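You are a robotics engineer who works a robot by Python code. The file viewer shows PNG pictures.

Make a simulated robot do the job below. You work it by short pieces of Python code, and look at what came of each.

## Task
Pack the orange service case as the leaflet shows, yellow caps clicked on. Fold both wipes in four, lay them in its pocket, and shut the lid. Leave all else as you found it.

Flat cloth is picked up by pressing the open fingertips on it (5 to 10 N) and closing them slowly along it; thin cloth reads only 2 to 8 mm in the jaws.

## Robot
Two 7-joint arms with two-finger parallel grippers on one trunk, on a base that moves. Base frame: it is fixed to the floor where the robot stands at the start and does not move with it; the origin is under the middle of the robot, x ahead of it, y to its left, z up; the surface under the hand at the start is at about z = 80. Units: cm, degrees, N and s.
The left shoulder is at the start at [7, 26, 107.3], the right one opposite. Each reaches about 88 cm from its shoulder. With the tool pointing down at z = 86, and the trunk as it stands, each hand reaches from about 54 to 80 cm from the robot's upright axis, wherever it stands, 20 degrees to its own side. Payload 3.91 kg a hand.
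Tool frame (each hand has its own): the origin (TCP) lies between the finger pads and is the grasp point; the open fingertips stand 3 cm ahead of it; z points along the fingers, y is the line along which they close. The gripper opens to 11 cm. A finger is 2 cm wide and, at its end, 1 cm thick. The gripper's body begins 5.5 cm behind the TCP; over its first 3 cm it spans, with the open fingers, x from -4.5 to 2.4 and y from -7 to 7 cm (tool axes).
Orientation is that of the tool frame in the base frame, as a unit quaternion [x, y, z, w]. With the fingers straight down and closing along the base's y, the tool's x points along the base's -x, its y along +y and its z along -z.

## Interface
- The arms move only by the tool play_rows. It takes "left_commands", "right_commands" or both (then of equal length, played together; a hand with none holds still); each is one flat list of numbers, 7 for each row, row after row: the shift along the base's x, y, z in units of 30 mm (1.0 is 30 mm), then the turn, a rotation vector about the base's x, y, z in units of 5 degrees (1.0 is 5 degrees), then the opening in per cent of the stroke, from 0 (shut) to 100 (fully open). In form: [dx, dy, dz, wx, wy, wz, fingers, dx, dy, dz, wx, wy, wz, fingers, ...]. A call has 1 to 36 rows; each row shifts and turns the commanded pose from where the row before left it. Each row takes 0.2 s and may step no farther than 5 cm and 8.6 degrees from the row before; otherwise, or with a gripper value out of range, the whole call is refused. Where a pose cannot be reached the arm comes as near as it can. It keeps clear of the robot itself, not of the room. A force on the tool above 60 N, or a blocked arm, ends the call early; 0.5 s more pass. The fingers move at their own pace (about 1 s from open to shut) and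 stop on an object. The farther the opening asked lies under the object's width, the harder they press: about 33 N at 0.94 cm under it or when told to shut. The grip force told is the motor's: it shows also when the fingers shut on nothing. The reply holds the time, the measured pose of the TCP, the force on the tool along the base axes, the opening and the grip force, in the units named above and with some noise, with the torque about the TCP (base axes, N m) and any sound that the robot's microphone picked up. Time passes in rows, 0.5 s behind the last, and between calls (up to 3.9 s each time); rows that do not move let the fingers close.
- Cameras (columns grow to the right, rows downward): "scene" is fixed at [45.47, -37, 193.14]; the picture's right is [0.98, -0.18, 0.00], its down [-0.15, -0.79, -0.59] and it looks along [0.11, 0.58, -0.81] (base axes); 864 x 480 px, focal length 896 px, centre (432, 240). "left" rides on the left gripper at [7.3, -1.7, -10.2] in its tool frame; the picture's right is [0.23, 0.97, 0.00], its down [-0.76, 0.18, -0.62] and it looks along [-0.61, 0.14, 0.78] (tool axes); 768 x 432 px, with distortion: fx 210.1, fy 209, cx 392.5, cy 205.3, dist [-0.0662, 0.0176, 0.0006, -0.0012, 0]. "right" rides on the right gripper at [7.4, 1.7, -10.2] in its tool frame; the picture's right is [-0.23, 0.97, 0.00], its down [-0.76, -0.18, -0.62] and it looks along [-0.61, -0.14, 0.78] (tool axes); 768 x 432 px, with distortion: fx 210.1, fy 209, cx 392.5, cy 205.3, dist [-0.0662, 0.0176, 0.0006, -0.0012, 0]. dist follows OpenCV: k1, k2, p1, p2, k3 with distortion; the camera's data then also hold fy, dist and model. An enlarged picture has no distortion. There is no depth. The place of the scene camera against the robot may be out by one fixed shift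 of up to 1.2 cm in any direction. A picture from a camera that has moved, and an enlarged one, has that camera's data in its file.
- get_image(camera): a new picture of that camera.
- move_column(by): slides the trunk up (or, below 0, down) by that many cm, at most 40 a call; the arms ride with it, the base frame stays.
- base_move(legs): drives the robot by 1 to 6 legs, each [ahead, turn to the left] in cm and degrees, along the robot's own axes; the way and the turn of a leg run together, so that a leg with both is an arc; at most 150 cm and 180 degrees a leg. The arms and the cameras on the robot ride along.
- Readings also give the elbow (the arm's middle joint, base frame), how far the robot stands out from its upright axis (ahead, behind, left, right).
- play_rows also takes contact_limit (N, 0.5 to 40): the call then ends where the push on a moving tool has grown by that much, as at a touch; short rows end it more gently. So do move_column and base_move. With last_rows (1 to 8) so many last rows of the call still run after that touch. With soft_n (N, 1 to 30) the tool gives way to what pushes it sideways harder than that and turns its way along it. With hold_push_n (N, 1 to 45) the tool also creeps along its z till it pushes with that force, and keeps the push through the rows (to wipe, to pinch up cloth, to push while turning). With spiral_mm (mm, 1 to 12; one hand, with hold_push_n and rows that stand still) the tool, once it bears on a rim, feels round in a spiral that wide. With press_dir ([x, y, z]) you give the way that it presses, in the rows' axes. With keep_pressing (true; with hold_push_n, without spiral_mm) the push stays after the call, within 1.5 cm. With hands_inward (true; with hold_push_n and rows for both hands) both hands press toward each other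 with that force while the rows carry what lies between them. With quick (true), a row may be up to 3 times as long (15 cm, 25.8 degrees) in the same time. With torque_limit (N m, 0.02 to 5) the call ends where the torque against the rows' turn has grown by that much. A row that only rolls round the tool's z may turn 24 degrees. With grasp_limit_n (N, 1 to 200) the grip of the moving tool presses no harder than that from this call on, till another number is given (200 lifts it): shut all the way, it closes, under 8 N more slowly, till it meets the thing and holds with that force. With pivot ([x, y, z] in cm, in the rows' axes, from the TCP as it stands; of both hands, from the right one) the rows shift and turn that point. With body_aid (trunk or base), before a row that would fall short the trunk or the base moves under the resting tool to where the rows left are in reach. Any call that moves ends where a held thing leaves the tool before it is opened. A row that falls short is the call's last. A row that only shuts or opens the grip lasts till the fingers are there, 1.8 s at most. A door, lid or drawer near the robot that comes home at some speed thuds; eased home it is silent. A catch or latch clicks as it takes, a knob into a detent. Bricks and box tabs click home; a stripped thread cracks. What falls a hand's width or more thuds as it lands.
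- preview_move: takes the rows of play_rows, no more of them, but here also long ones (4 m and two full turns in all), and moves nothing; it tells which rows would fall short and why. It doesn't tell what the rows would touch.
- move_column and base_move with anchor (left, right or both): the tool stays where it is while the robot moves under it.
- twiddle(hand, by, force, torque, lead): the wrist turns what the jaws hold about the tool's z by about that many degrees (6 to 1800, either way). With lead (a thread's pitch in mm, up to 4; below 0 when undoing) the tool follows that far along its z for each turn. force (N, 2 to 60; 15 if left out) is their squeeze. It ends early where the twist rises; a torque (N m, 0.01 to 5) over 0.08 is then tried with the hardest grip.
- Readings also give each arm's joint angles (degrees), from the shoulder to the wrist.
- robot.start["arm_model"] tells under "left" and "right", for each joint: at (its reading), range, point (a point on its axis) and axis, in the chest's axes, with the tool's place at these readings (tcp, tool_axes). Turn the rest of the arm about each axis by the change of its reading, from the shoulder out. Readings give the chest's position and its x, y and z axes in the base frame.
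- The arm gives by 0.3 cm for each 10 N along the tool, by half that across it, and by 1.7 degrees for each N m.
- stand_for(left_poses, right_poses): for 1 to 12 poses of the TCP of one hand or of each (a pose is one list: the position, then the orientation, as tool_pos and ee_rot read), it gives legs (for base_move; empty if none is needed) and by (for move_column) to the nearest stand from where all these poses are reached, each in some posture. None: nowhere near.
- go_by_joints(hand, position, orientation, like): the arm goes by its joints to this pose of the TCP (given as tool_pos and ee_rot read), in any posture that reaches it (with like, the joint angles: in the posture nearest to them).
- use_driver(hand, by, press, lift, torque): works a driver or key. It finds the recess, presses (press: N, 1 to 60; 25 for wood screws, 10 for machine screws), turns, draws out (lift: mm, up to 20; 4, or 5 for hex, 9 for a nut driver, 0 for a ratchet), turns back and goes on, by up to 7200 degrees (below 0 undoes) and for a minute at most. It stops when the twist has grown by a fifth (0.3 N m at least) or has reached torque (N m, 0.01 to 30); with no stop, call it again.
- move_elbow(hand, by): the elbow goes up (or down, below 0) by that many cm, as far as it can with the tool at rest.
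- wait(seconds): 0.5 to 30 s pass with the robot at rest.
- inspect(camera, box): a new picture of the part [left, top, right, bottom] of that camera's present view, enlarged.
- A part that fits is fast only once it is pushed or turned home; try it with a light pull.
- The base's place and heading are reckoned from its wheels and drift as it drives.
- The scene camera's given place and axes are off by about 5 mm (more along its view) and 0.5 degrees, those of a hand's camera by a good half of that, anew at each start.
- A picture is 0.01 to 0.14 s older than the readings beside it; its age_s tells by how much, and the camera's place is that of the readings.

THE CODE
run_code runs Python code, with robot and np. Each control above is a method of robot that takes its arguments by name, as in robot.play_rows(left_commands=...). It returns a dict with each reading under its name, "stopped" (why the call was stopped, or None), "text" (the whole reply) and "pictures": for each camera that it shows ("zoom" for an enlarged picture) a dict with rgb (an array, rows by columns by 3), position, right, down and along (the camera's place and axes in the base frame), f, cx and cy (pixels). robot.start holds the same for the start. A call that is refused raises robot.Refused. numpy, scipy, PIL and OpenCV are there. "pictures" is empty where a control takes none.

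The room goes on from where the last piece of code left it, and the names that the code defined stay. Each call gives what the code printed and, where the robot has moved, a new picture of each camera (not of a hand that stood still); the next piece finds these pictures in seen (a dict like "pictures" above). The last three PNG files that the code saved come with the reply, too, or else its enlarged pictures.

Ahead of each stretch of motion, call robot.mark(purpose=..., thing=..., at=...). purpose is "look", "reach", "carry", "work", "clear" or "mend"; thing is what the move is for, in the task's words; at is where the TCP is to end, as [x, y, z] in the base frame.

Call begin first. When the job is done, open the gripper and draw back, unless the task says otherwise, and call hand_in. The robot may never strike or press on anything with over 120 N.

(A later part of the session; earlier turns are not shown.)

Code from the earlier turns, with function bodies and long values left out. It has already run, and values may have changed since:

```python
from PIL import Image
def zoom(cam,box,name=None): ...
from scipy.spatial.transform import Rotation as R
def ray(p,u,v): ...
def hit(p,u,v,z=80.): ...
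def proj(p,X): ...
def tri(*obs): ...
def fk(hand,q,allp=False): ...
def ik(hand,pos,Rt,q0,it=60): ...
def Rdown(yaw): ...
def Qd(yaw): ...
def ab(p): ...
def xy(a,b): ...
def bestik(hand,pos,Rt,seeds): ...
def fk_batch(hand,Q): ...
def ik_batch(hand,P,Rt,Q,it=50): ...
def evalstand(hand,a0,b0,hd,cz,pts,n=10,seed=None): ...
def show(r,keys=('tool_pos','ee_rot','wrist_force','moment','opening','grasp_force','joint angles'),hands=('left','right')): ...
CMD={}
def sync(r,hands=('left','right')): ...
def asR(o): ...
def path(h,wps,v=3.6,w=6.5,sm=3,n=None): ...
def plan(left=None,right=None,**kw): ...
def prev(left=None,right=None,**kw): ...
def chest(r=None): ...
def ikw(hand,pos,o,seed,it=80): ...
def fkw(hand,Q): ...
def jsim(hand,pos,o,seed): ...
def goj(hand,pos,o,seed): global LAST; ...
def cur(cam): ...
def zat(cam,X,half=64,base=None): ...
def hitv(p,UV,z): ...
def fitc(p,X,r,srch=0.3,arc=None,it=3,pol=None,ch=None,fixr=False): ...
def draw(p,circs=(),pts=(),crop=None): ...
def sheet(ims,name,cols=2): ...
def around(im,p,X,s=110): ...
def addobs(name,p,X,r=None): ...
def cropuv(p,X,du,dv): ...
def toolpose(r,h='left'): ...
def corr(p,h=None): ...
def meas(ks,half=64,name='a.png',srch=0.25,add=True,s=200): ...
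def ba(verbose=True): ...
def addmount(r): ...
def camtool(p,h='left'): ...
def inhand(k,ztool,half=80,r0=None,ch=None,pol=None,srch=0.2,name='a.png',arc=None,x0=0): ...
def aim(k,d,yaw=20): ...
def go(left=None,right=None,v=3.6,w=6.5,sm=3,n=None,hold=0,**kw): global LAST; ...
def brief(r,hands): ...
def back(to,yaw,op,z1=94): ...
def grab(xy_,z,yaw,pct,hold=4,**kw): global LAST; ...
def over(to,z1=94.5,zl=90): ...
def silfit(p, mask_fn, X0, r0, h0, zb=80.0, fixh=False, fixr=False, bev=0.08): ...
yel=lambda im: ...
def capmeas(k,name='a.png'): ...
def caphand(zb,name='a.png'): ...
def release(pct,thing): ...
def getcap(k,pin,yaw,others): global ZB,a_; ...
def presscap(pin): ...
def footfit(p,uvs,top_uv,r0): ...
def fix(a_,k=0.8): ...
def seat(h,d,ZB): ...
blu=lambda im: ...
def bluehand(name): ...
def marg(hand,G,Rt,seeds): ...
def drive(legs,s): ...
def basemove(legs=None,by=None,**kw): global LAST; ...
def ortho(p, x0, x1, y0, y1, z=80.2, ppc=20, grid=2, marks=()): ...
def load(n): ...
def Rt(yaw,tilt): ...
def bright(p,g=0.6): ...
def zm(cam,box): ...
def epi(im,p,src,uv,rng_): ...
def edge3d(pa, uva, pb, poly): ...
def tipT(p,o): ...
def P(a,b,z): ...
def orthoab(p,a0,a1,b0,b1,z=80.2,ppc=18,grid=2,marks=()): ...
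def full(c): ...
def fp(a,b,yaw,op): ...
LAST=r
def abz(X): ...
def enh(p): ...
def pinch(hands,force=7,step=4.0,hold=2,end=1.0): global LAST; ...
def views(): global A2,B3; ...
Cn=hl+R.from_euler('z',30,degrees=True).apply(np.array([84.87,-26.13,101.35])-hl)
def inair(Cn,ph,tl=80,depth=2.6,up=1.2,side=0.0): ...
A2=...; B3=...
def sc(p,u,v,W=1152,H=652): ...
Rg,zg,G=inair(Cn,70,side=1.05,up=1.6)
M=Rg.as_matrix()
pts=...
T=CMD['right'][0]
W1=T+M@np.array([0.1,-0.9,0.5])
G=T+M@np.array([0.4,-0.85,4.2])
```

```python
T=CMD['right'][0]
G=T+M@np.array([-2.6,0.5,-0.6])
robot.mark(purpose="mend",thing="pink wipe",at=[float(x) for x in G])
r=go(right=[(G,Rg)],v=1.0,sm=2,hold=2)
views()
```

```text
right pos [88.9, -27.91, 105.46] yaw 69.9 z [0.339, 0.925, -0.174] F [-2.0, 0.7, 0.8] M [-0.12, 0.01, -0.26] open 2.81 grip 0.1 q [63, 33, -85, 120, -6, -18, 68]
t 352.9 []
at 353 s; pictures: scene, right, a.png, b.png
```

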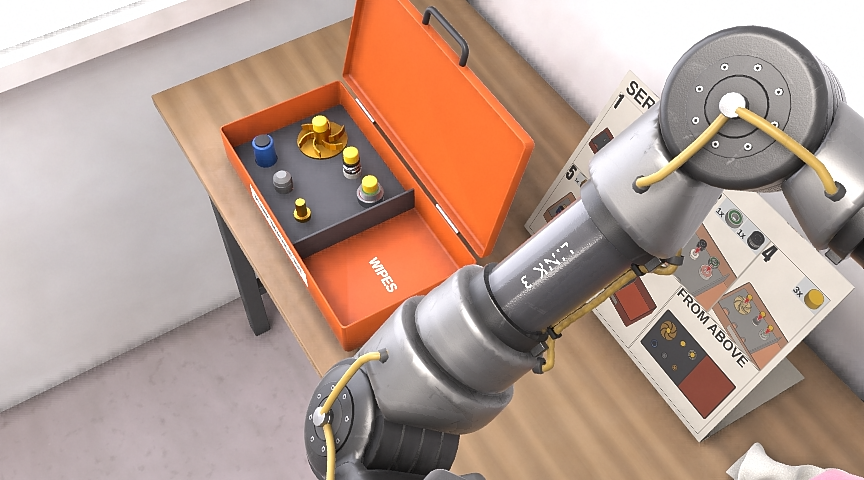

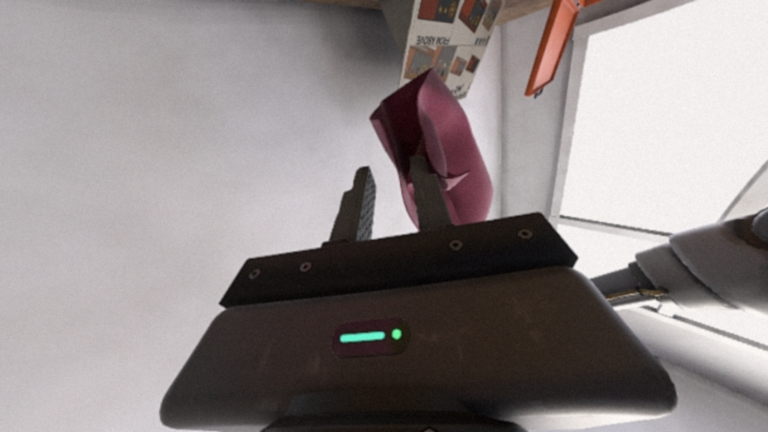

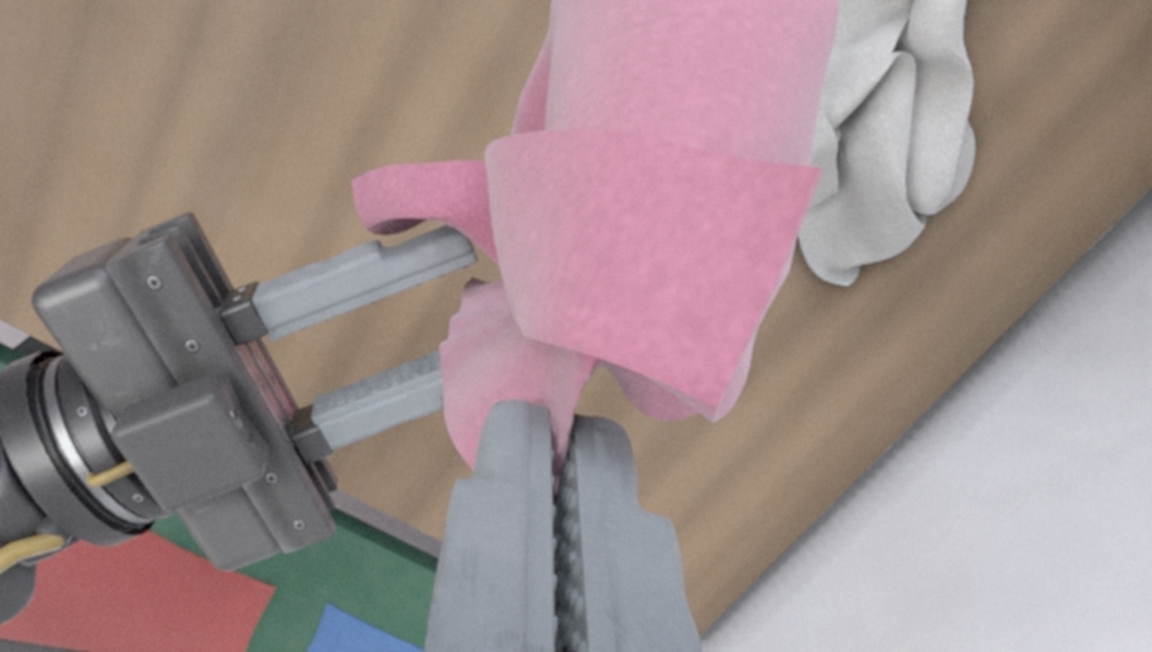

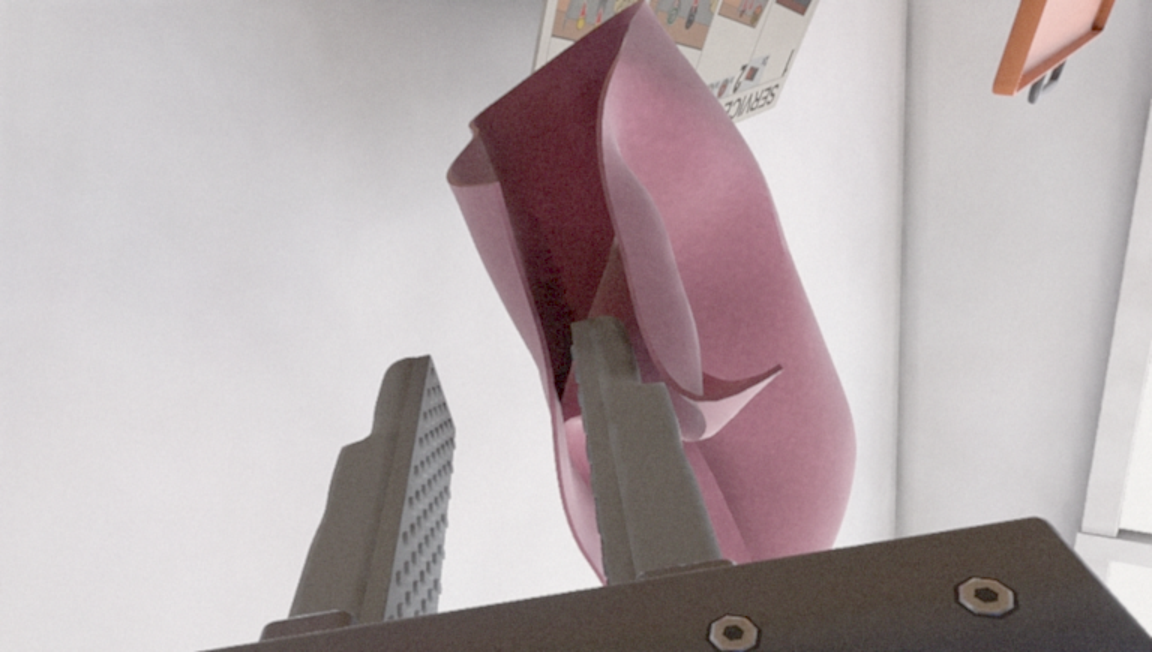

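```python
T=np.array(LAST['right_tool_pos'])
pts={'c':tri(sc(A2,468,280),sc(B3,498,183)),'cb':tri(sc(A2,468,280),sc(B3,450,182)),'scroll tip':tri(sc(A2,353,178),sc(B3,780,368)),'e':tri(sc(A2,448,322),sc(B3,530,320)),'e2':tri(sc(A2,440,350),sc(B3,552,400))}
for n,x in pts.items(): print(n,x,(x[0]-T)@M)
# epipolar rays of left points in right view
def epi(pa,u,v,pb,zs):
    _,uu,vv=sc(pa,u,v); h,w=pb['rgb'].shape[:2]
    for z in zs:
        X=hit(pa,uu,vv,z); X=np.array([X[0],X[1],z]); q=proj(pb,X); print(z,np.round((X-T)@M,2),round(q[0]*1152/w),round(q[1]*652/h))
for uv in ((468,280),(448,322),(440,350)):
    print(uv); epi(A2,*uv,B3,[100,101,102,104,106,108,110])
```

```text
c (array([ 89.41, -26.08, 101.11]), [0.47906889709892275, 0.4790688970989479]) [3.95 0.15 2.62]
cb (array([ 89.8 , -26.33, 100.81]), [0.1239363939712488, 0.12393639397127344]) [ 4.27 -0.3   2.58]
scroll tip (array([ 84.47, -26.28, 104.58]), [0.07283344209246767, 0.07283344209245853]) [0.86 4.72 0.17]
e (array([ 89.37, -26.83, 103.53]), [0.8155437131205304, 0.815543713120519]) [ 1.7  -0.07  1.5 ]
e2 (array([ 89.42, -27.02, 105.2 ]), [1.0528659571041217, 1.0528659571041297]) [ 0.08 -0.18  1.04]
(468, 280)
100 [ 5.09 -0.65  2.55] 410 141
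101 [ 4.08 -0.38  2.55] 443 199
102 [ 3.06 -0.1   2.56] 473 251
104 [1.03 0.44 2.56] 526 344
106 [-1.    0.99  2.57] 571 423
108 [-3.03  1.53  2.58] 610 491
110 [-5.07  2.07  2.58] 644 550
(448, 322)
100 [ 5.34 -2.02  1.16] 308 169
101 [ 4.32 -1.71  1.21] 352 229
102 [ 3.29 -1.39  1.25] 392 284
104 [ 1.25 -0.77  1.34] 461 378
106 [-0.8  -0.14  1.43] 518 457
108 [-2.85  0.48  1.51] 567 523
110 [-4.89  1.11  1.6 ] 608 580
(440, 350)
100 [ 5.47 -3.05  0.4 ] 226 191
101 [ 4.45 -2.71  0.47] 279 253
102 [ 3.42 -2.37  0.53] 327 308
104 [ 1.37 -1.68  0.67] 408 402
106 [-0.69 -1.    0.8 ] 475 479
108 [-2.74 -0.31  0.93] 531 544
110 [-4.8   0.38  1.06] 579 599
at 353 s; pictures: none, as the robot has not moved
```

```python
T=CMD['right'][0]
G=T+M@np.array([2.9,0.1,1.6])
robot.mark(purpose="mend",thing="pink wipe",at=[float(x) for x in G])
r=go(right=[(T+M@np.array([1.0,0.2,1.2]),Rg),(G,Rg)],v=1.0,sm=2,hold=1)
views()
```

```text
right pos [89.2, -26.85, 102.35] yaw 69.9 z [0.339, 0.925, -0.174] F [-2.3, 0.8, 0.9] M [-0.12, 0.01, -0.3] open 2.81 grip 0.0 q [59, 31, -86, 116, -3, -16, 63]
t 355.2 []
at 356 s; pictures: scene, right, a.png, b.png
```

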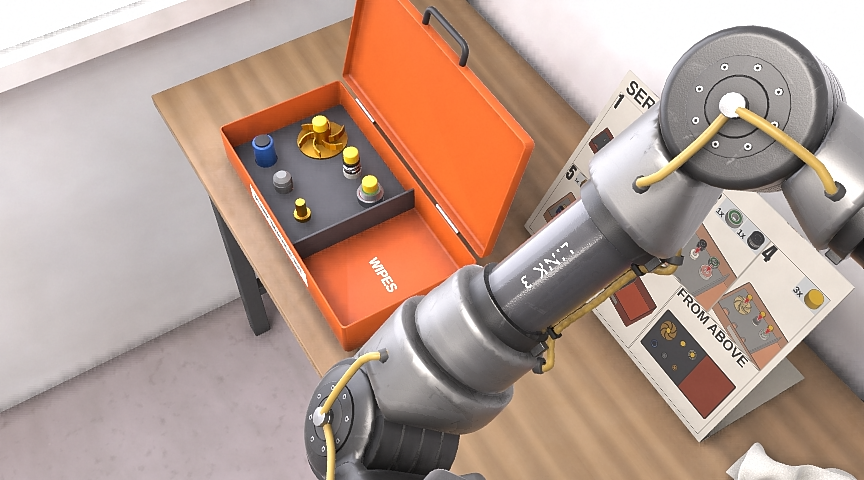

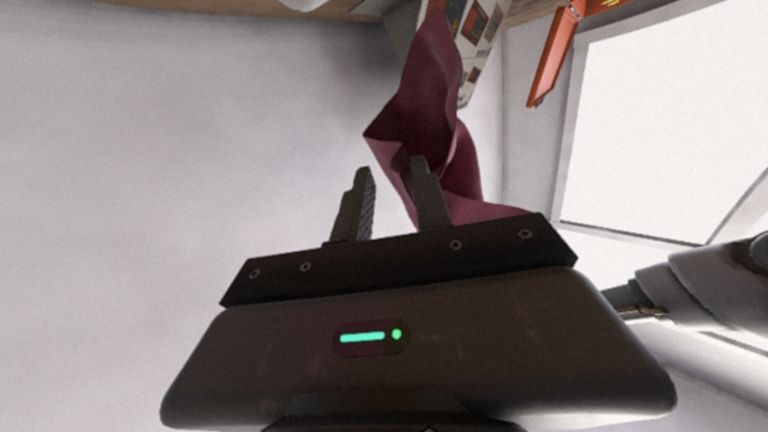

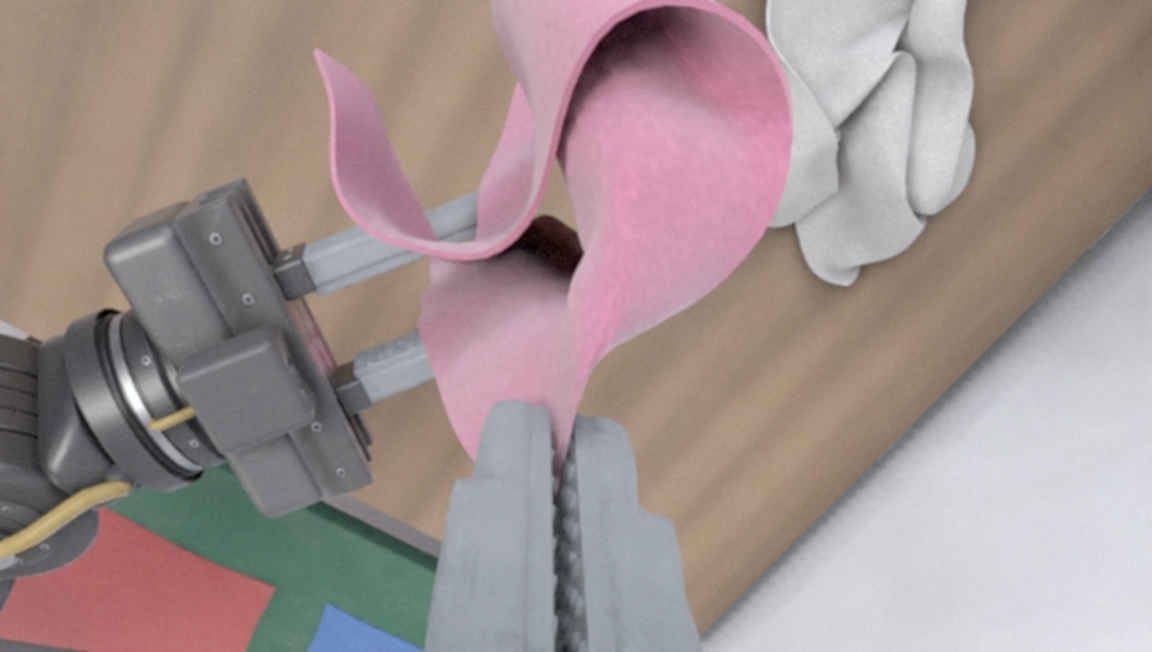

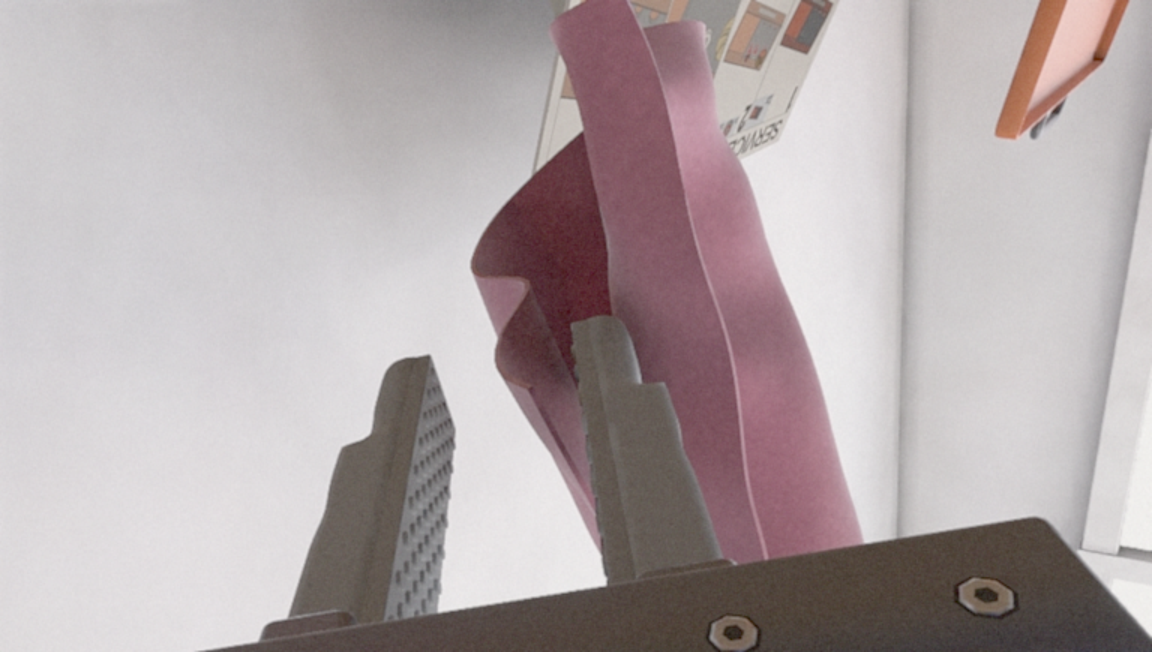

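```python
views()
T=np.array(LAST['right_tool_pos'])
pts={'c':tri(sc(A2,432,262),sc(B3,528,387))}
for n,x in pts.items(): print(n,x,(x[0]-T)@M)
print('right ray'); 
for uv in ((528,387),(497,355),(527,282),(473,268)):
    print(uv)
    _,uu,vv=sc(B3,*uv); 
    o=np.array(B3['position']); 
    d=np.array(B3['along'])+(uu-B3['cx'])/B3['f']*np.array(B3['right'])+(vv-B3['cy'])/B3['f']*np.array(B3['down'])
    for s in (12,13,14,15,16,17,18):
        X=o+s*d; q=proj(A2,X); print('  ',np.round((X-T)@M,2),round(q[0]*1.5),round(q[1]*1.5))
p=zm('left',[250,0,530,158]); bright(p,0.7).resize((1152,652),Image.BICUBIC).save('c.png')
```

```text
c (array([ 88.52, -27.06, 100.8 ]), [0.0083780124350977, 0.008378012435066879]) [ 1.61  0.56 -0.16]
right ray
(528, 387)
   [ 1.57  0.56 -0.08] 434 262
   [1.06 0.47 0.79] 457 259
   [0.56 0.39 1.66] 480 256
   [0.05 0.3  2.53] 504 254
   [-0.45  0.21  3.41] 528 251
   [-0.96  0.12  4.28] 553 248
   [-1.46  0.04  5.15] 579 245
(497, 355)
   [2.08 0.16 0.25] 445 265
   [1.62 0.04 1.15] 468 263
   [ 1.16 -0.08  2.05] 492 261
   [ 0.69 -0.2   2.95] 516 259
   [ 0.23 -0.32  3.85] 540 256
   [-0.23 -0.44  4.75] 566 254
   [-0.69 -0.56  5.64] 591 252
(527, 282)
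   [2.88 0.86 1.  ] 454 237
   [2.48 0.79 1.96] 478 232
   [2.09 0.73 2.92] 503 227
   [1.69 0.67 3.88] 528 222
   [1.3  0.6  4.84] 553 217
   [0.9  0.54 5.8 ] 579 212
   [0.51 0.48 6.76] 605 206
(473, 268)
   [3.25 0.03 1.14] 464 254
   [ 2.89 -0.1   2.12] 488 250
   [ 2.53 -0.23  3.09] 513 247
   [ 2.16 -0.36  4.06] 538 244
   [ 1.8  -0.49  5.04] 563 241
   [ 1.43 -0.62  6.01] 589 237
   [ 1.07 -0.75  6.99] 615 234
at 359 s; pictures: a.png, b.png, c.png
```

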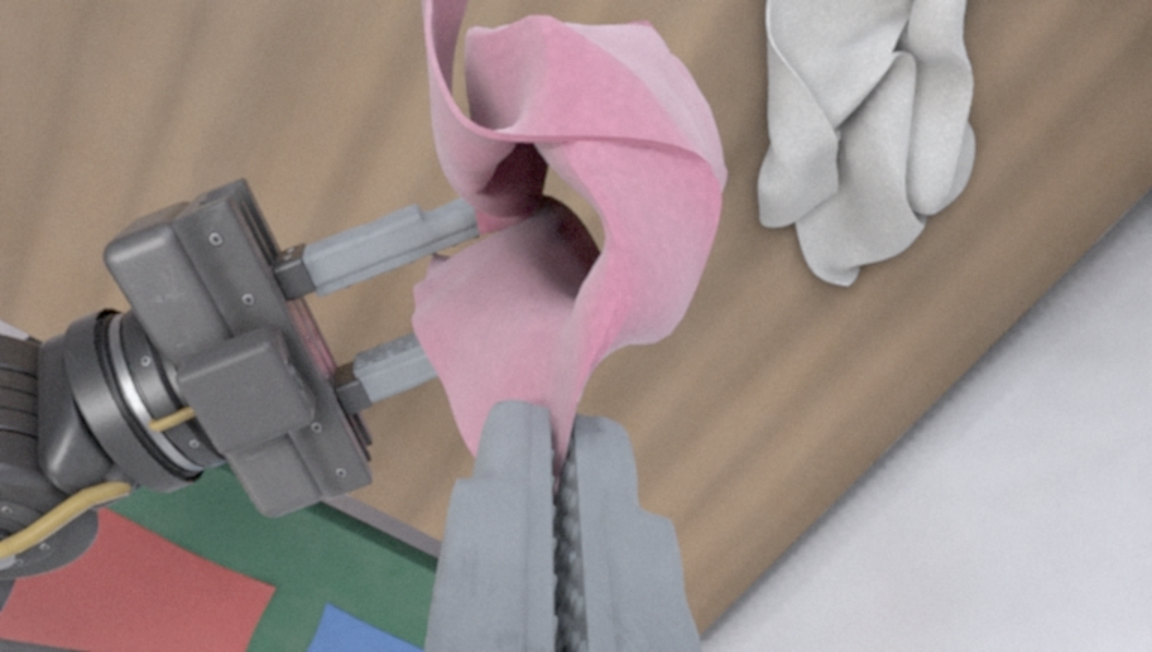

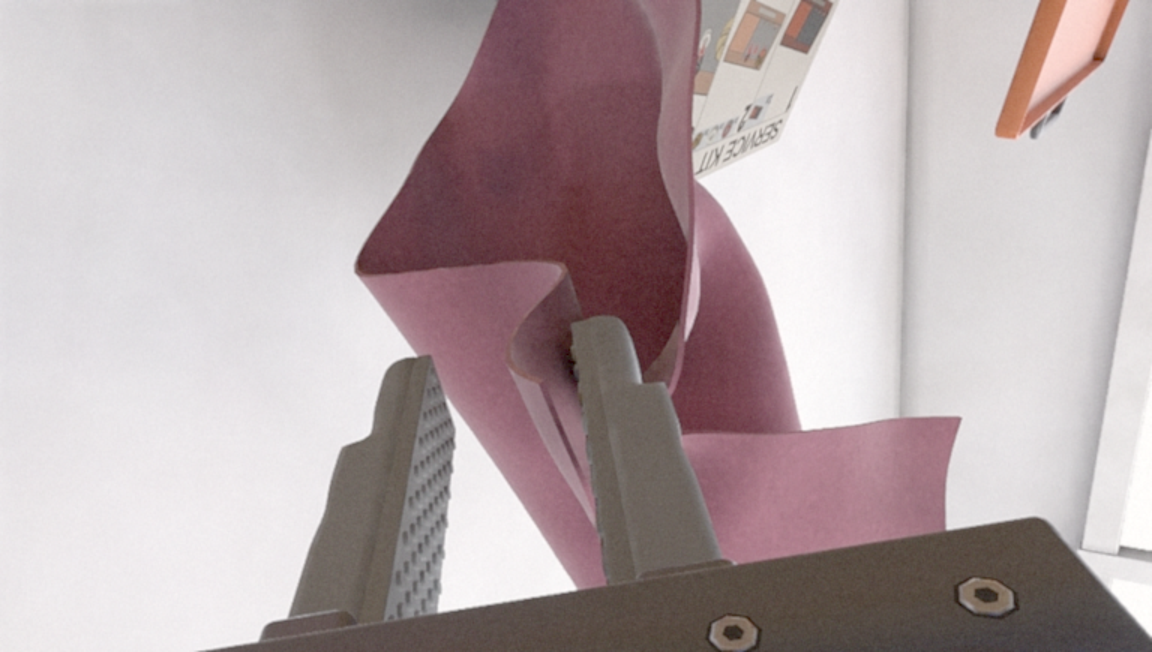

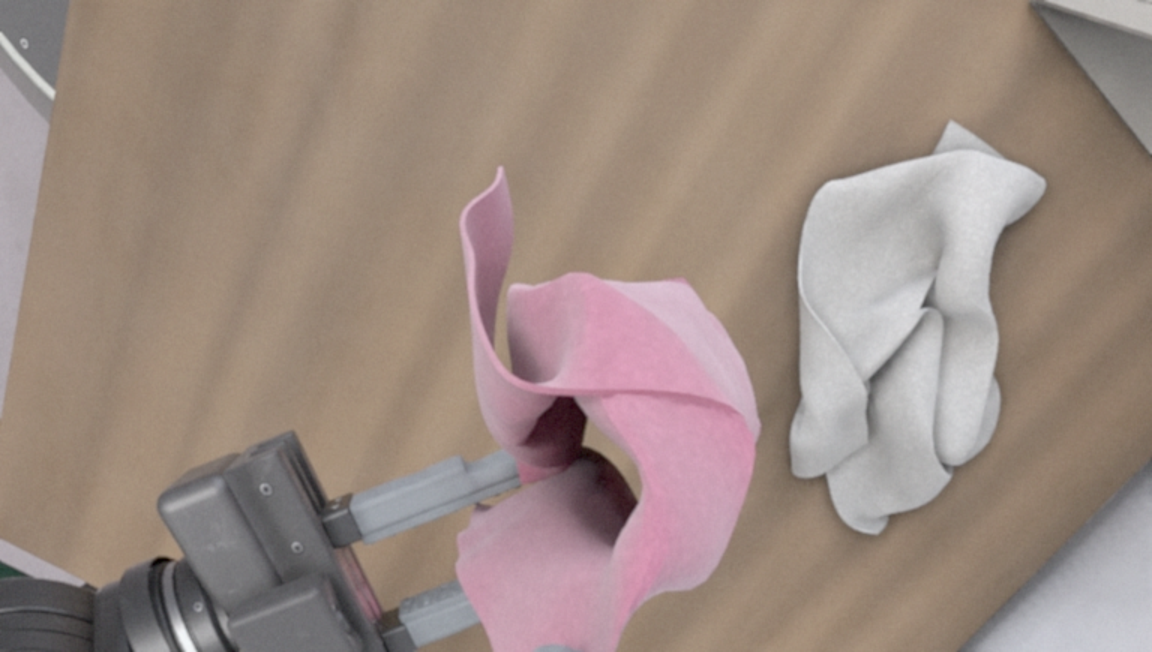

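```python
T=CMD['right'][0]
G=T+M@np.array([0.4,0.3,-0.3])
robot.mark(purpose="mend",thing="pink wipe",at=[float(x) for x in G])
r=go(right=[(G,None,0)],sm=1,n=1,hold=3)
views()
```

```text
right pos [88.74, -27.13, 101.97] yaw 70.0 z [0.337, 0.925, -0.174] F [-2.2, 0.9, 1.0] M [-0.14, 0.02, -0.3] open 0.2 grip 33.2 q [59, 32, -86, 116, -3, -17, 62]
t 360.2 []
at 361 s; pictures: scene, right, a.png, b.png
```

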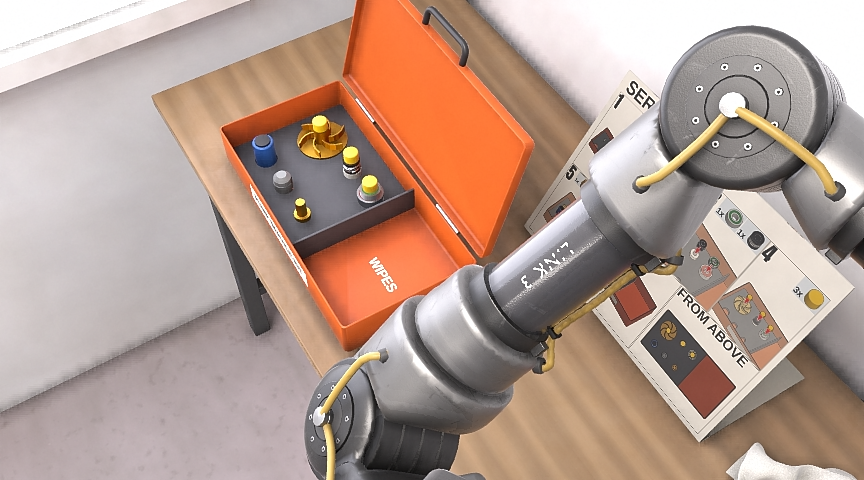

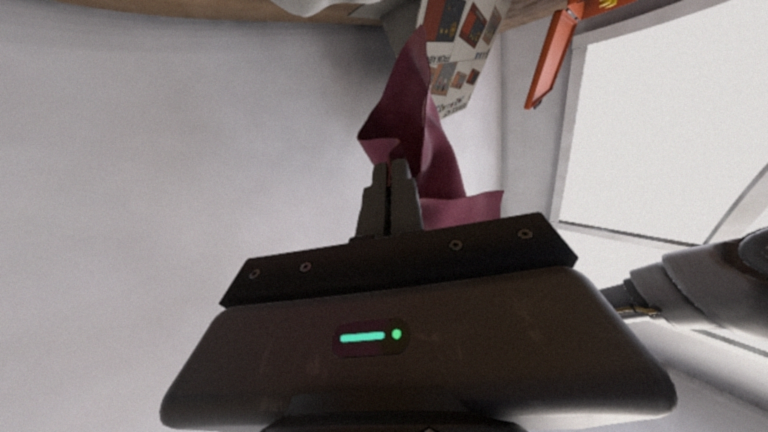

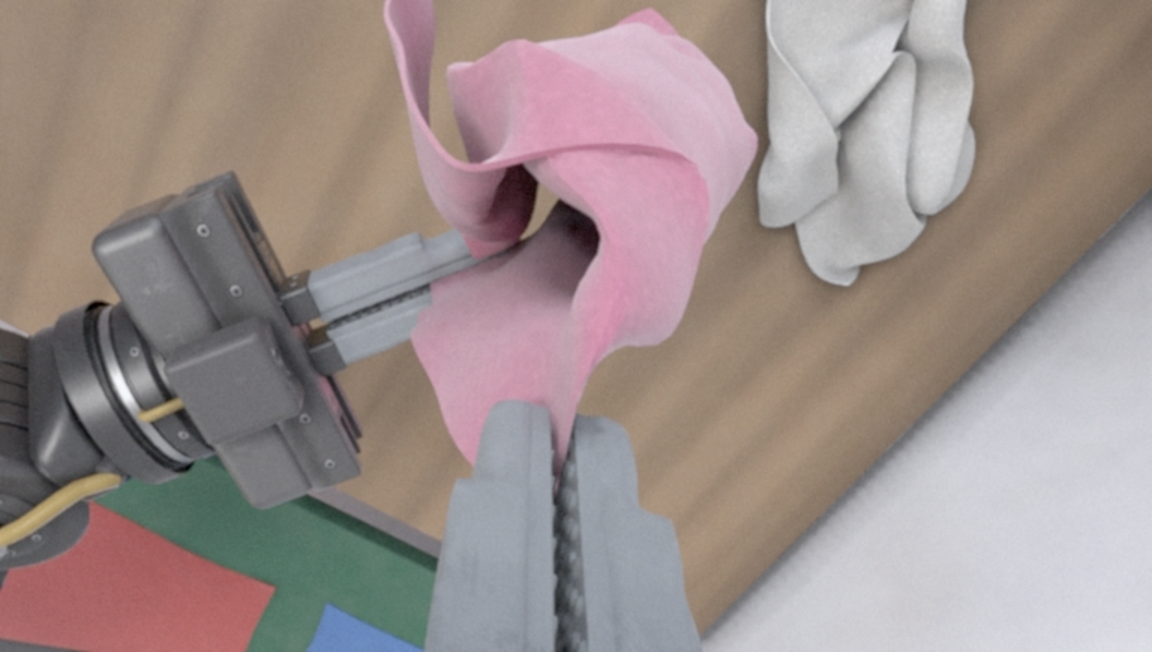

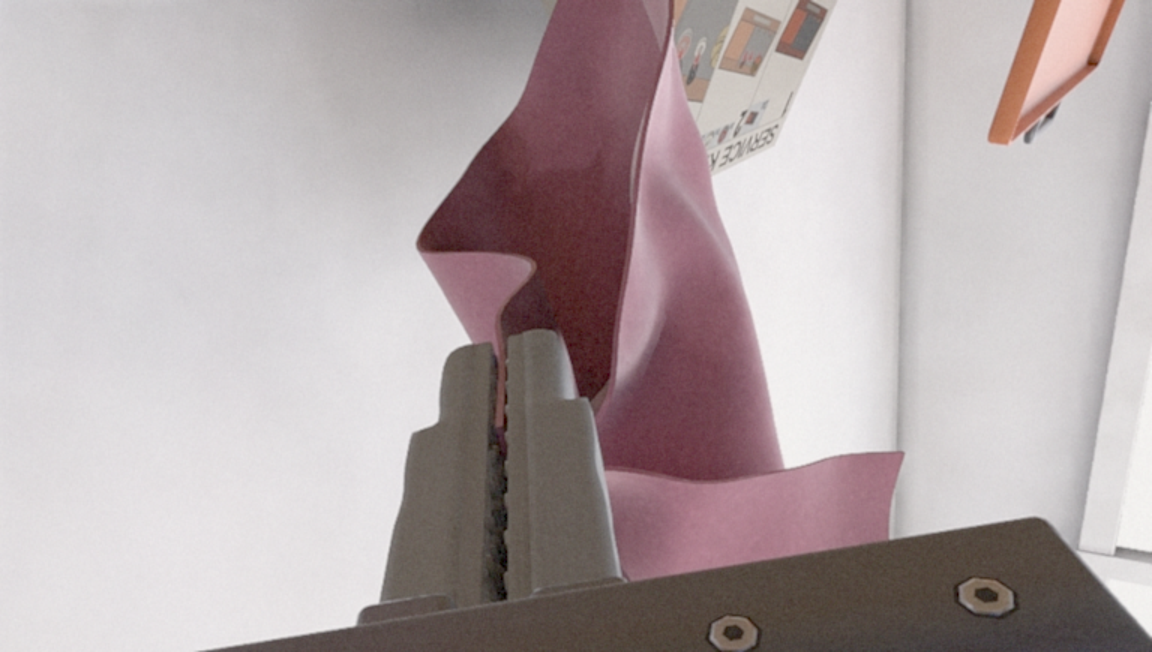

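```python
qL=np.array(LAST['left_joint angles']); qR=np.array(LAST['right_joint angles']); print(qL,qR,LAST['left_elbow'],LAST['right_elbow'])
print([ (j['range']) for j in robot.start['arm_model']['left']['joints']] if 'joints' in robot.start['arm_model']['left'] else robot.start['arm_model']['left'].keys())
def chain(h,q,WP,ns=6):
    p0,R0=CMD[h][0],CMD[h][1]; out=[]
    from scipy.spatial.transform import Slerp
    for p,o in WP:
        o=asR(o); sl=Slerp([0,1],R.concatenate([R0,o]))
        for s in np.linspace(0,1,ns+1)[1:]:
            q,e,m=ikw(h,p0+(np.array(p)-p0)*s,sl(s),q)
        p0,R0=np.array(p,float),o; print('  ',h,np.round(p,1),np.round(q).astype(int).tolist(),round(float(e),2),round(float(m),1))
    return q
for th in (0,-20):
    print(th)
    chain('left',qL,[((100,-24,110),th),((90,-24,98),th),((82,-24,92),th),((90,-24,92),th),((97,-24,84.5),th)])
    chain('right',qR,[((100,-43,110),th+90),((90,-43,98),th+90),((82,-43,92),th+90),((90,-43,92),th+90),((97,-43,84.5),th+90)])
```

```text
[ 138.1   10.4 -114.2   95.7  -71.3   45.5  122.8] [ 58.7  31.8 -85.8 116.3  -2.8 -16.6  62.3] [73.5, -1.7, 151.5] [76.2, -75.2, 106.9]
dict_keys(['at', 'range', 'point', 'axis', 'slides', 'tcp', 'tool_axes'])
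0
   left [100 -24 110] [117, 2, -121, 73, -70, 35, 160] 0.0 11.9
   left [ 90 -24  98] [98, 11, -101, 99, -79, 6, 172] 2.02 0.0
   left [ 82 -24  92] [87, 12, -98, 114, -83, -6, 172] 6.98 0.0
   left [ 90 -24  92] [91, 11, -103, 96, -77, -1, 172] 1.03 0.0
   left [ 97.  -24.   84.5] [85, 5, -112, 70, -68, 3, 157] 0.0 15.0
   right [100 -43 110] [120, 5, -127, 78, -63, 36, 72] 0.0 20.4
   right [ 90 -43  98] [110, 12, -121, 105, -59, 12, 91] 0.0 24.8
   right [ 82 -43  92] [102, 12, -121, 119, -59, -2, 103] 0.0 24.8
   right [ 90 -43  92] [101, 12, -121, 101, -60, 5, 88] 0.0 24.4
   right [ 97.  -43.   84.5] [89, 7, -120, 75, -60, 7, 70] 0.0 23.7
-20
   left [100 -24 110] [119, 1, -125, 74, -64, 37, 143] 0.0 19.8
   left [ 90 -24  98] [106, 9, -115, 101, -65, 11, 161] 0.0 10.5
   left [ 82 -24  92] [96, 10, -111, 115, -70, -3, 172] 0.66 0.0
   left [ 90 -24  92] [98, 8, -116, 98, -65, 5, 159] 0.0 13.2
   left [ 97.  -24.   84.5] [88, 3, -118, 72, -62, 7, 141] 0.0 21.7
   right [100 -43 110] [120, 5, -127, 78, -63, 36, 92] 0.0 20.4
   right [ 90 -43  98] [110, 12, -121, 105, -59, 12, 111] 0.0 24.8
   right [ 82 -43  92] [102, 12, -121, 119, -59, -2, 123] 0.0 24.7
   right [ 90 -43  92] [101, 12, -121, 101, -60, 5, 108] 0.0 24.4
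   right [ 97.  -43.   84.5] [89, 7, -120, 75, -60, 7, 90] 0.0 23.6
at 361 s; pictures: none, as the robot has not moved
```

```python
tl0=CMD['left'][0]+[0,0,-3]; tr0=CMD['right'][0]+3*CMD['right'][1].as_matrix()[:,2]
d0=tl0-tr0; L0=np.linalg.norm(d0); e0=np.degrees(np.arcsin(d0[2]/L0)); az0=np.degrees(np.arctan2(d0[1],d0[0])); print(L0,e0,az0)
tr1=np.array([102.5,-44.2,109.5]); L1=18.8
WL=[];WR=[]
for s in np.linspace(0,1,7)[1:]:
    e=np.radians(e0*(1-s)); az=np.radians(az0+(90-az0)*min(1,2*s)); L=L0+(L1-L0)*min(1,3*s)
    d=L*np.array([np.cos(e)*np.cos(az),np.cos(e)*np.sin(az),np.sin(e)])
    tl=np.array([tl0[0]+(tr1[0]-tl0[0])*s, tl0[1]+(tr1[1]+L1-tl0[1])*min(1,1.5*s),0.]); zr=tr0[2]+(tr1[2]-tr0[2])*(1-(1-s)**2); tl[2]=zr+d[2]
    tr=tl-d; o=Rt(70+20*s,80*(1-s))
    WL.append((tipT(tl,-50+30*s),-50+30*s)); WR.append((tipT(tr,o),o)); print(np.round(tl,1),np.round(tr,1))
def sync2(WL,WR,dt):
    # give each segment the same duration dt (rows) for both hands
    out=[]
    for h,W in (('left',WL),('right',WR)):
        p=CMD[h][0]; O=[]
        for i,w_ in enumerate(W):
            dti=dt[i] if hasattr(dt,'__len__') else dt
            q=np.array(w_[0],float); O.append((q,w_[1],w_[2] if len(w_)>2 else None,max(np.linalg.norm(q-p),1e-4)/dti)); p=q
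        out.append(O)
    return out
WL2,WR2=sync2(WL,WR,2.3)
r=prev(left=WL2,right=WR2,w=8.4)
if 'every row' in r['text']:
    robot.mark(purpose="work",thing="pink wipe",at=[float(x) for x in WR[-1][0]])
    r=go(left=WL2,right=WR2,w=8.4)
```

```text
19.567137660442018 82.75994225447717 108.6837413836465
[ 91.2 -22.8 121.9] [ 92.7 -29.6 104. ]
[ 93.5 -23.7 121.4] [ 94.7 -34.4 106. ]
[ 95.8 -24.6 119.9] [ 95.8 -38.7 107.5]
[ 98.  -25.4 117.3] [ 98.  -42.1 108.6]
[100.2 -25.4 113.8] [100.2 -43.7 109.3]
[102.5 -25.4 109.5] [102.5 -44.2 109.5]
{'left': 16, 'right': 16} every row is in reach
left pos [102.58, -25.39, 112.59] yaw -19.8 z [-0.001, -0.004, -1.0] F [0.1, -0.8, 0.2] M [0.09, 0.01, -0.04] open 0.26 grip 29.5 q [119, -5, -128, 61, -68, 45, 135]
right pos [102.51, -44.22, 112.47] yaw 89.8 z [0.0, 0.003, -1.0] F [-0.3, -0.1, -0.6] M [0.02, -0.03, -0.04] open 0.2 grip 33.2 q [119, 4, -124, 66, -72, 39, 60]
t 365.4 []
at 366 s; pictures: scene, right, left
```

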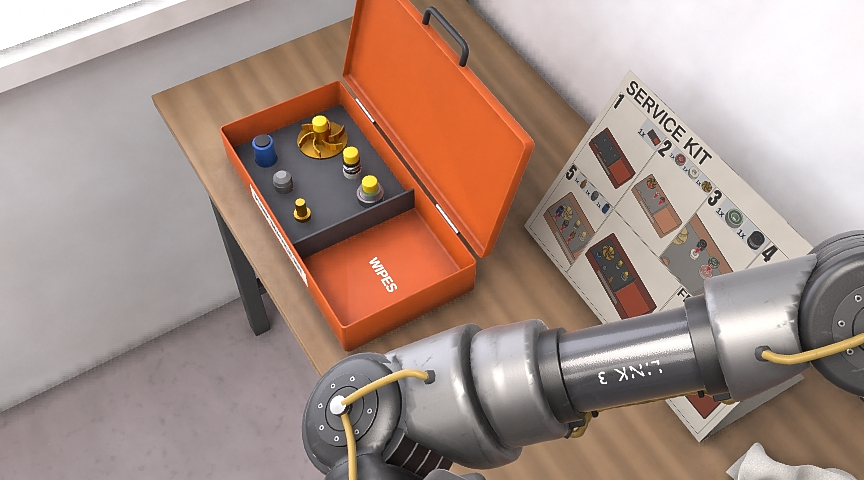

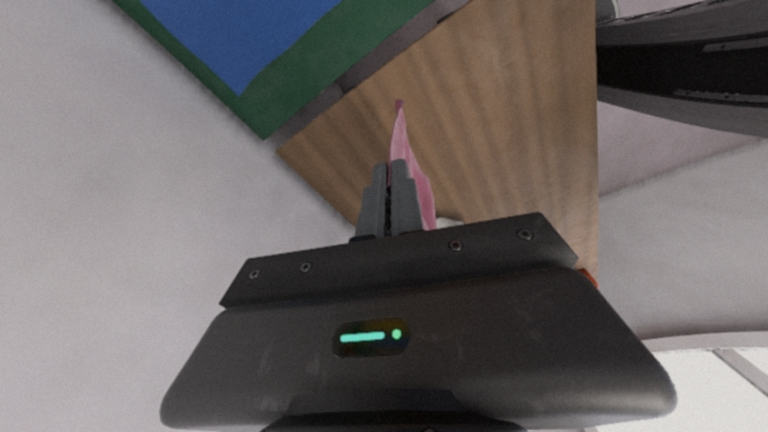

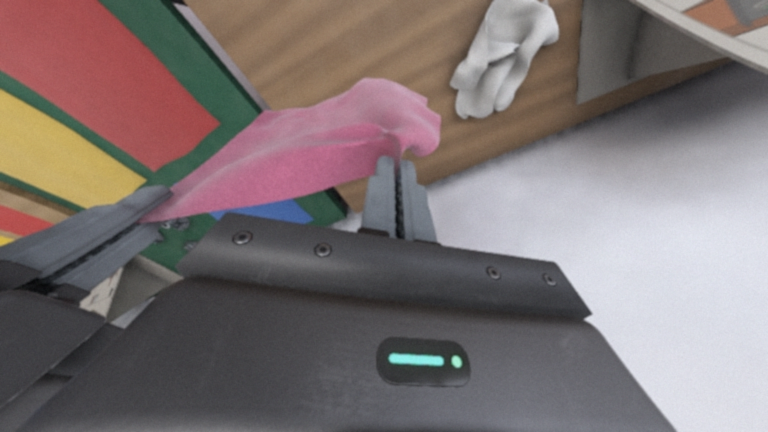

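```python
A2=zm('left',[250,40,490,220]); B3=zm('right',[330,80,490,250])
bright(A2,0.7).resize((1152,652),Image.BICUBIC).save('a.png'); bright(B3,0.6).resize((1152,652),Image.BICUBIC).save('b.png')
```

```text
at 368 s; pictures: a.png, b.png
```

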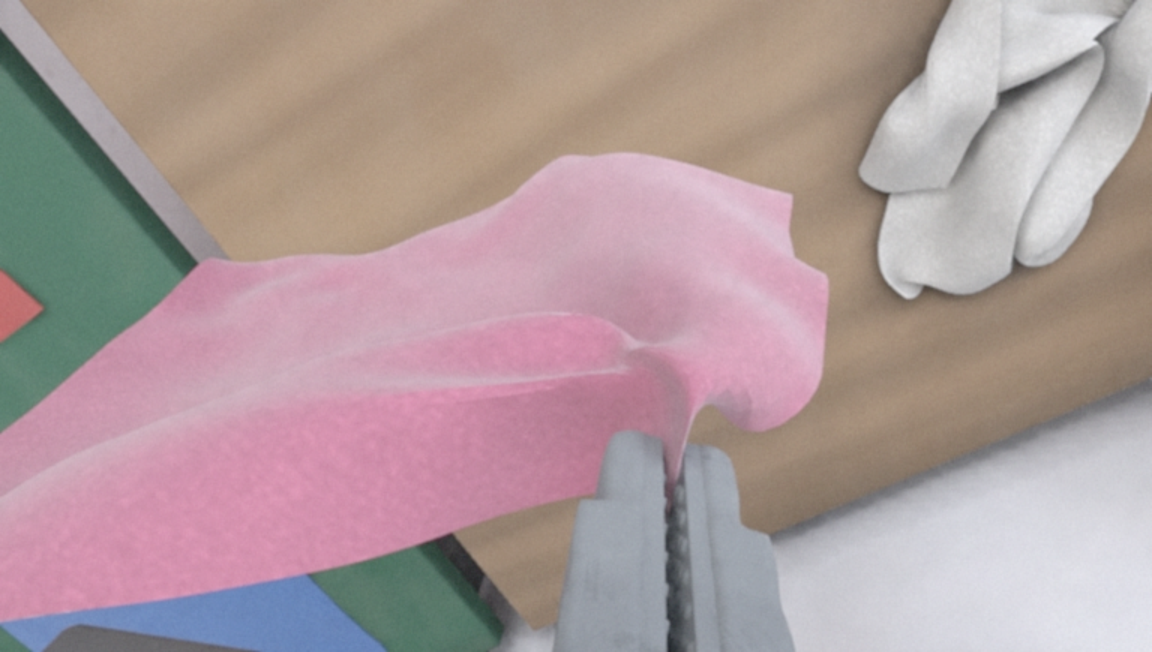

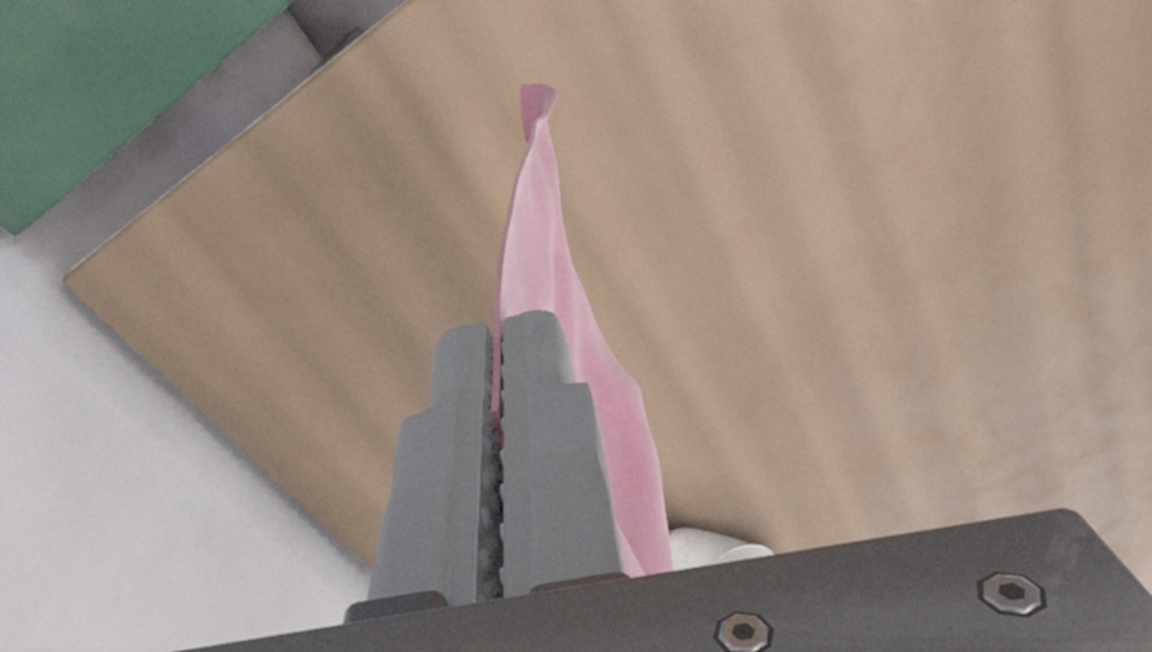

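```python
print(tri(sc(A2,205,260),sc(B3,522,85)),tri(sc(A2,205,260),sc(B3,553,88)))
for uv in ((792,195),(620,153),(565,157),(490,207),(380,252)):
    print(uv,[np.round(hit(*sc(A2,*uv),z),1).tolist() for z in (87,88.5,90)])
print(hit(*sc(B3,640,385),87.5), hit(*sc(B3,66,280),80), ab(hit(*sc(B3,66,280),80)))
for uv in ((860,172),(905,298),(1040,265)):
    X=hit(*sc(A2,*uv),80.5); print('white',X,ab(X))
```

```text
(array([101.12, -44.87,  89.2 ]), [0.5526176722706568, 0.5526176722706558]) (array([100.49, -44.54,  89.86]), [0.015639873565506678, 0.015639873565505367])
(792, 195) [[101.6, -19.5, 87.0], [101.3, -19.7, 88.5], [101.0, -19.9, 90.0]]
(620, 153) [[99.1, -26.7, 87.0], [98.9, -26.6, 88.5], [98.8, -26.5, 90.0]]
(565, 157) [[99.0, -29.0, 87.0], [98.8, -28.8, 88.5], [98.7, -28.7, 90.0]]
(490, 207) [[100.4, -32.7, 87.0], [100.2, -32.4, 88.5], [100.0, -32.0, 90.0]]
(380, 252) [[101.6, -38.2, 87.0], [101.3, -37.6, 88.5], [101.1, -37.0, 90.0]]
[ 98.67 -28.82  87.5 ] [130.03 -38.75  80.  ] [108.93 -80.89]
white [102.07 -15.1   80.5 ] [ 90.75 -49.1 ]
white [108.58 -12.29  80.5 ] [ 97.83 -48.69]
white [107.73  -5.14  80.5 ] [ 99.48 -41.68]
at 368 s; pictures: none, as the robot has not moved
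```

```python
prof=[(103.0,102.0,-20,0),(99.0,98.5,-20,0),(92.0,93.0,-24,8),(85.0,88.5,-28,15),(80.0,86.5,-32,15)]
def Rr(roll,yaw=90,th=0):
    # lean the hand toward heading th by -roll (roll>0: body toward -u, tips trail)
    u=np.array([np.cos(np.radians(th)),np.sin(np.radians(th)),0]); n=np.array([-u[1],u[0],0])
    return R.from_rotvec(-np.radians(roll)*n)*asR(yaw)
print(Rr(15).as_matrix()[:,2])
WL=[(tipT([x,-25.2,z],yl),yl) for x,z,yl,ro in prof]; WR=[(tipT([x,-44.0,z],Rr(ro)),Rr(ro)) for x,z,yl,ro in prof]
WL2,WR2=sync2(WL,WR,[3,2.5,4,4,3])
r=prev(left=WL2,right=WR2,w=8.4)
if 'every row' in r['text']:
    robot.mark(purpose="work",thing="pink wipe",at=[float(x) for x in WR[-1][0]])
    r=go(left=WL2,right=WR2,w=8.4)
```

```text
[ 0.26  0.   -0.97]
{'left': 19, 'right': 19} every row is in reach
left pos [80.1, -25.18, 89.56] yaw -31.8 z [0.001, -0.002, -1.0] F [0.1, -0.8, -0.2] M [0.09, 0.0, 0.02] open 0.26 grip 30.1 q [98, 4, -121, 116, -59, -5, 167]
right pos [79.19, -44.0, 89.24] yaw 90.0 z [0.255, 0.0, -0.967] F [-0.1, 0.0, -0.2] M [0.03, 0.03, -0.01] open 0.2 grip 32.9 q [97, 7, -124, 131, -67, -28, 121]
t 371.9 []
at 372 s; pictures: scene, right, left
```

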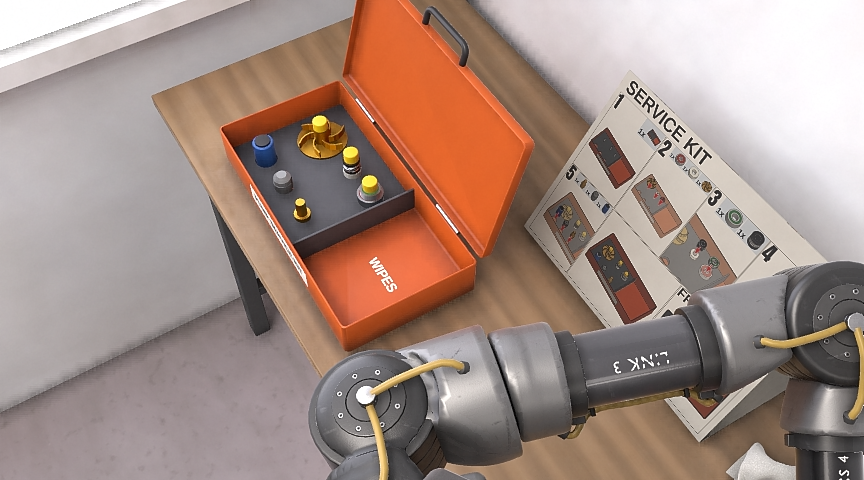

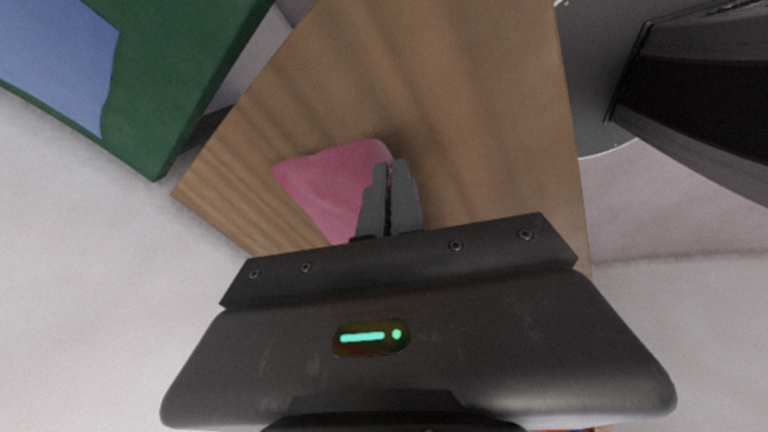

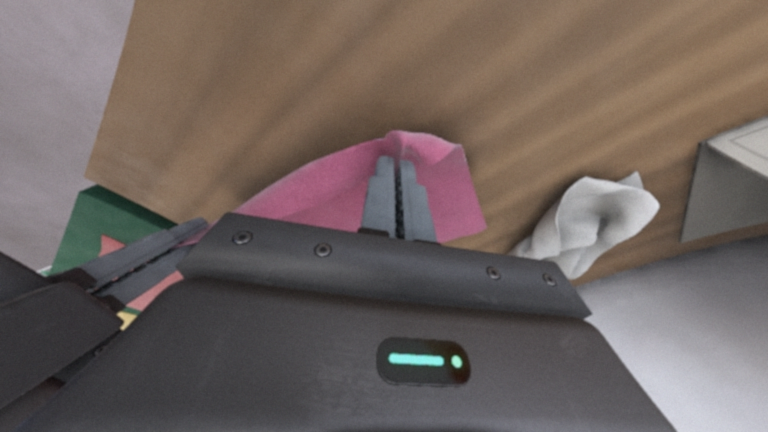

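```python
A2=zm('left',[300,110,520,250]); B3=zm('right',[240,110,440,250])
bright(A2,0.7).resize((1152,652),Image.BICUBIC).save('a.png'); bright(B3,0.55).resize((1152,652),Image.BICUBIC).save('b.png')
print(A2['rgb'].shape,B3['rgb'].shape)
```

```text
(435, 768, 3) (435, 768, 3)
at 372 s; pictures: a.png, b.png
```

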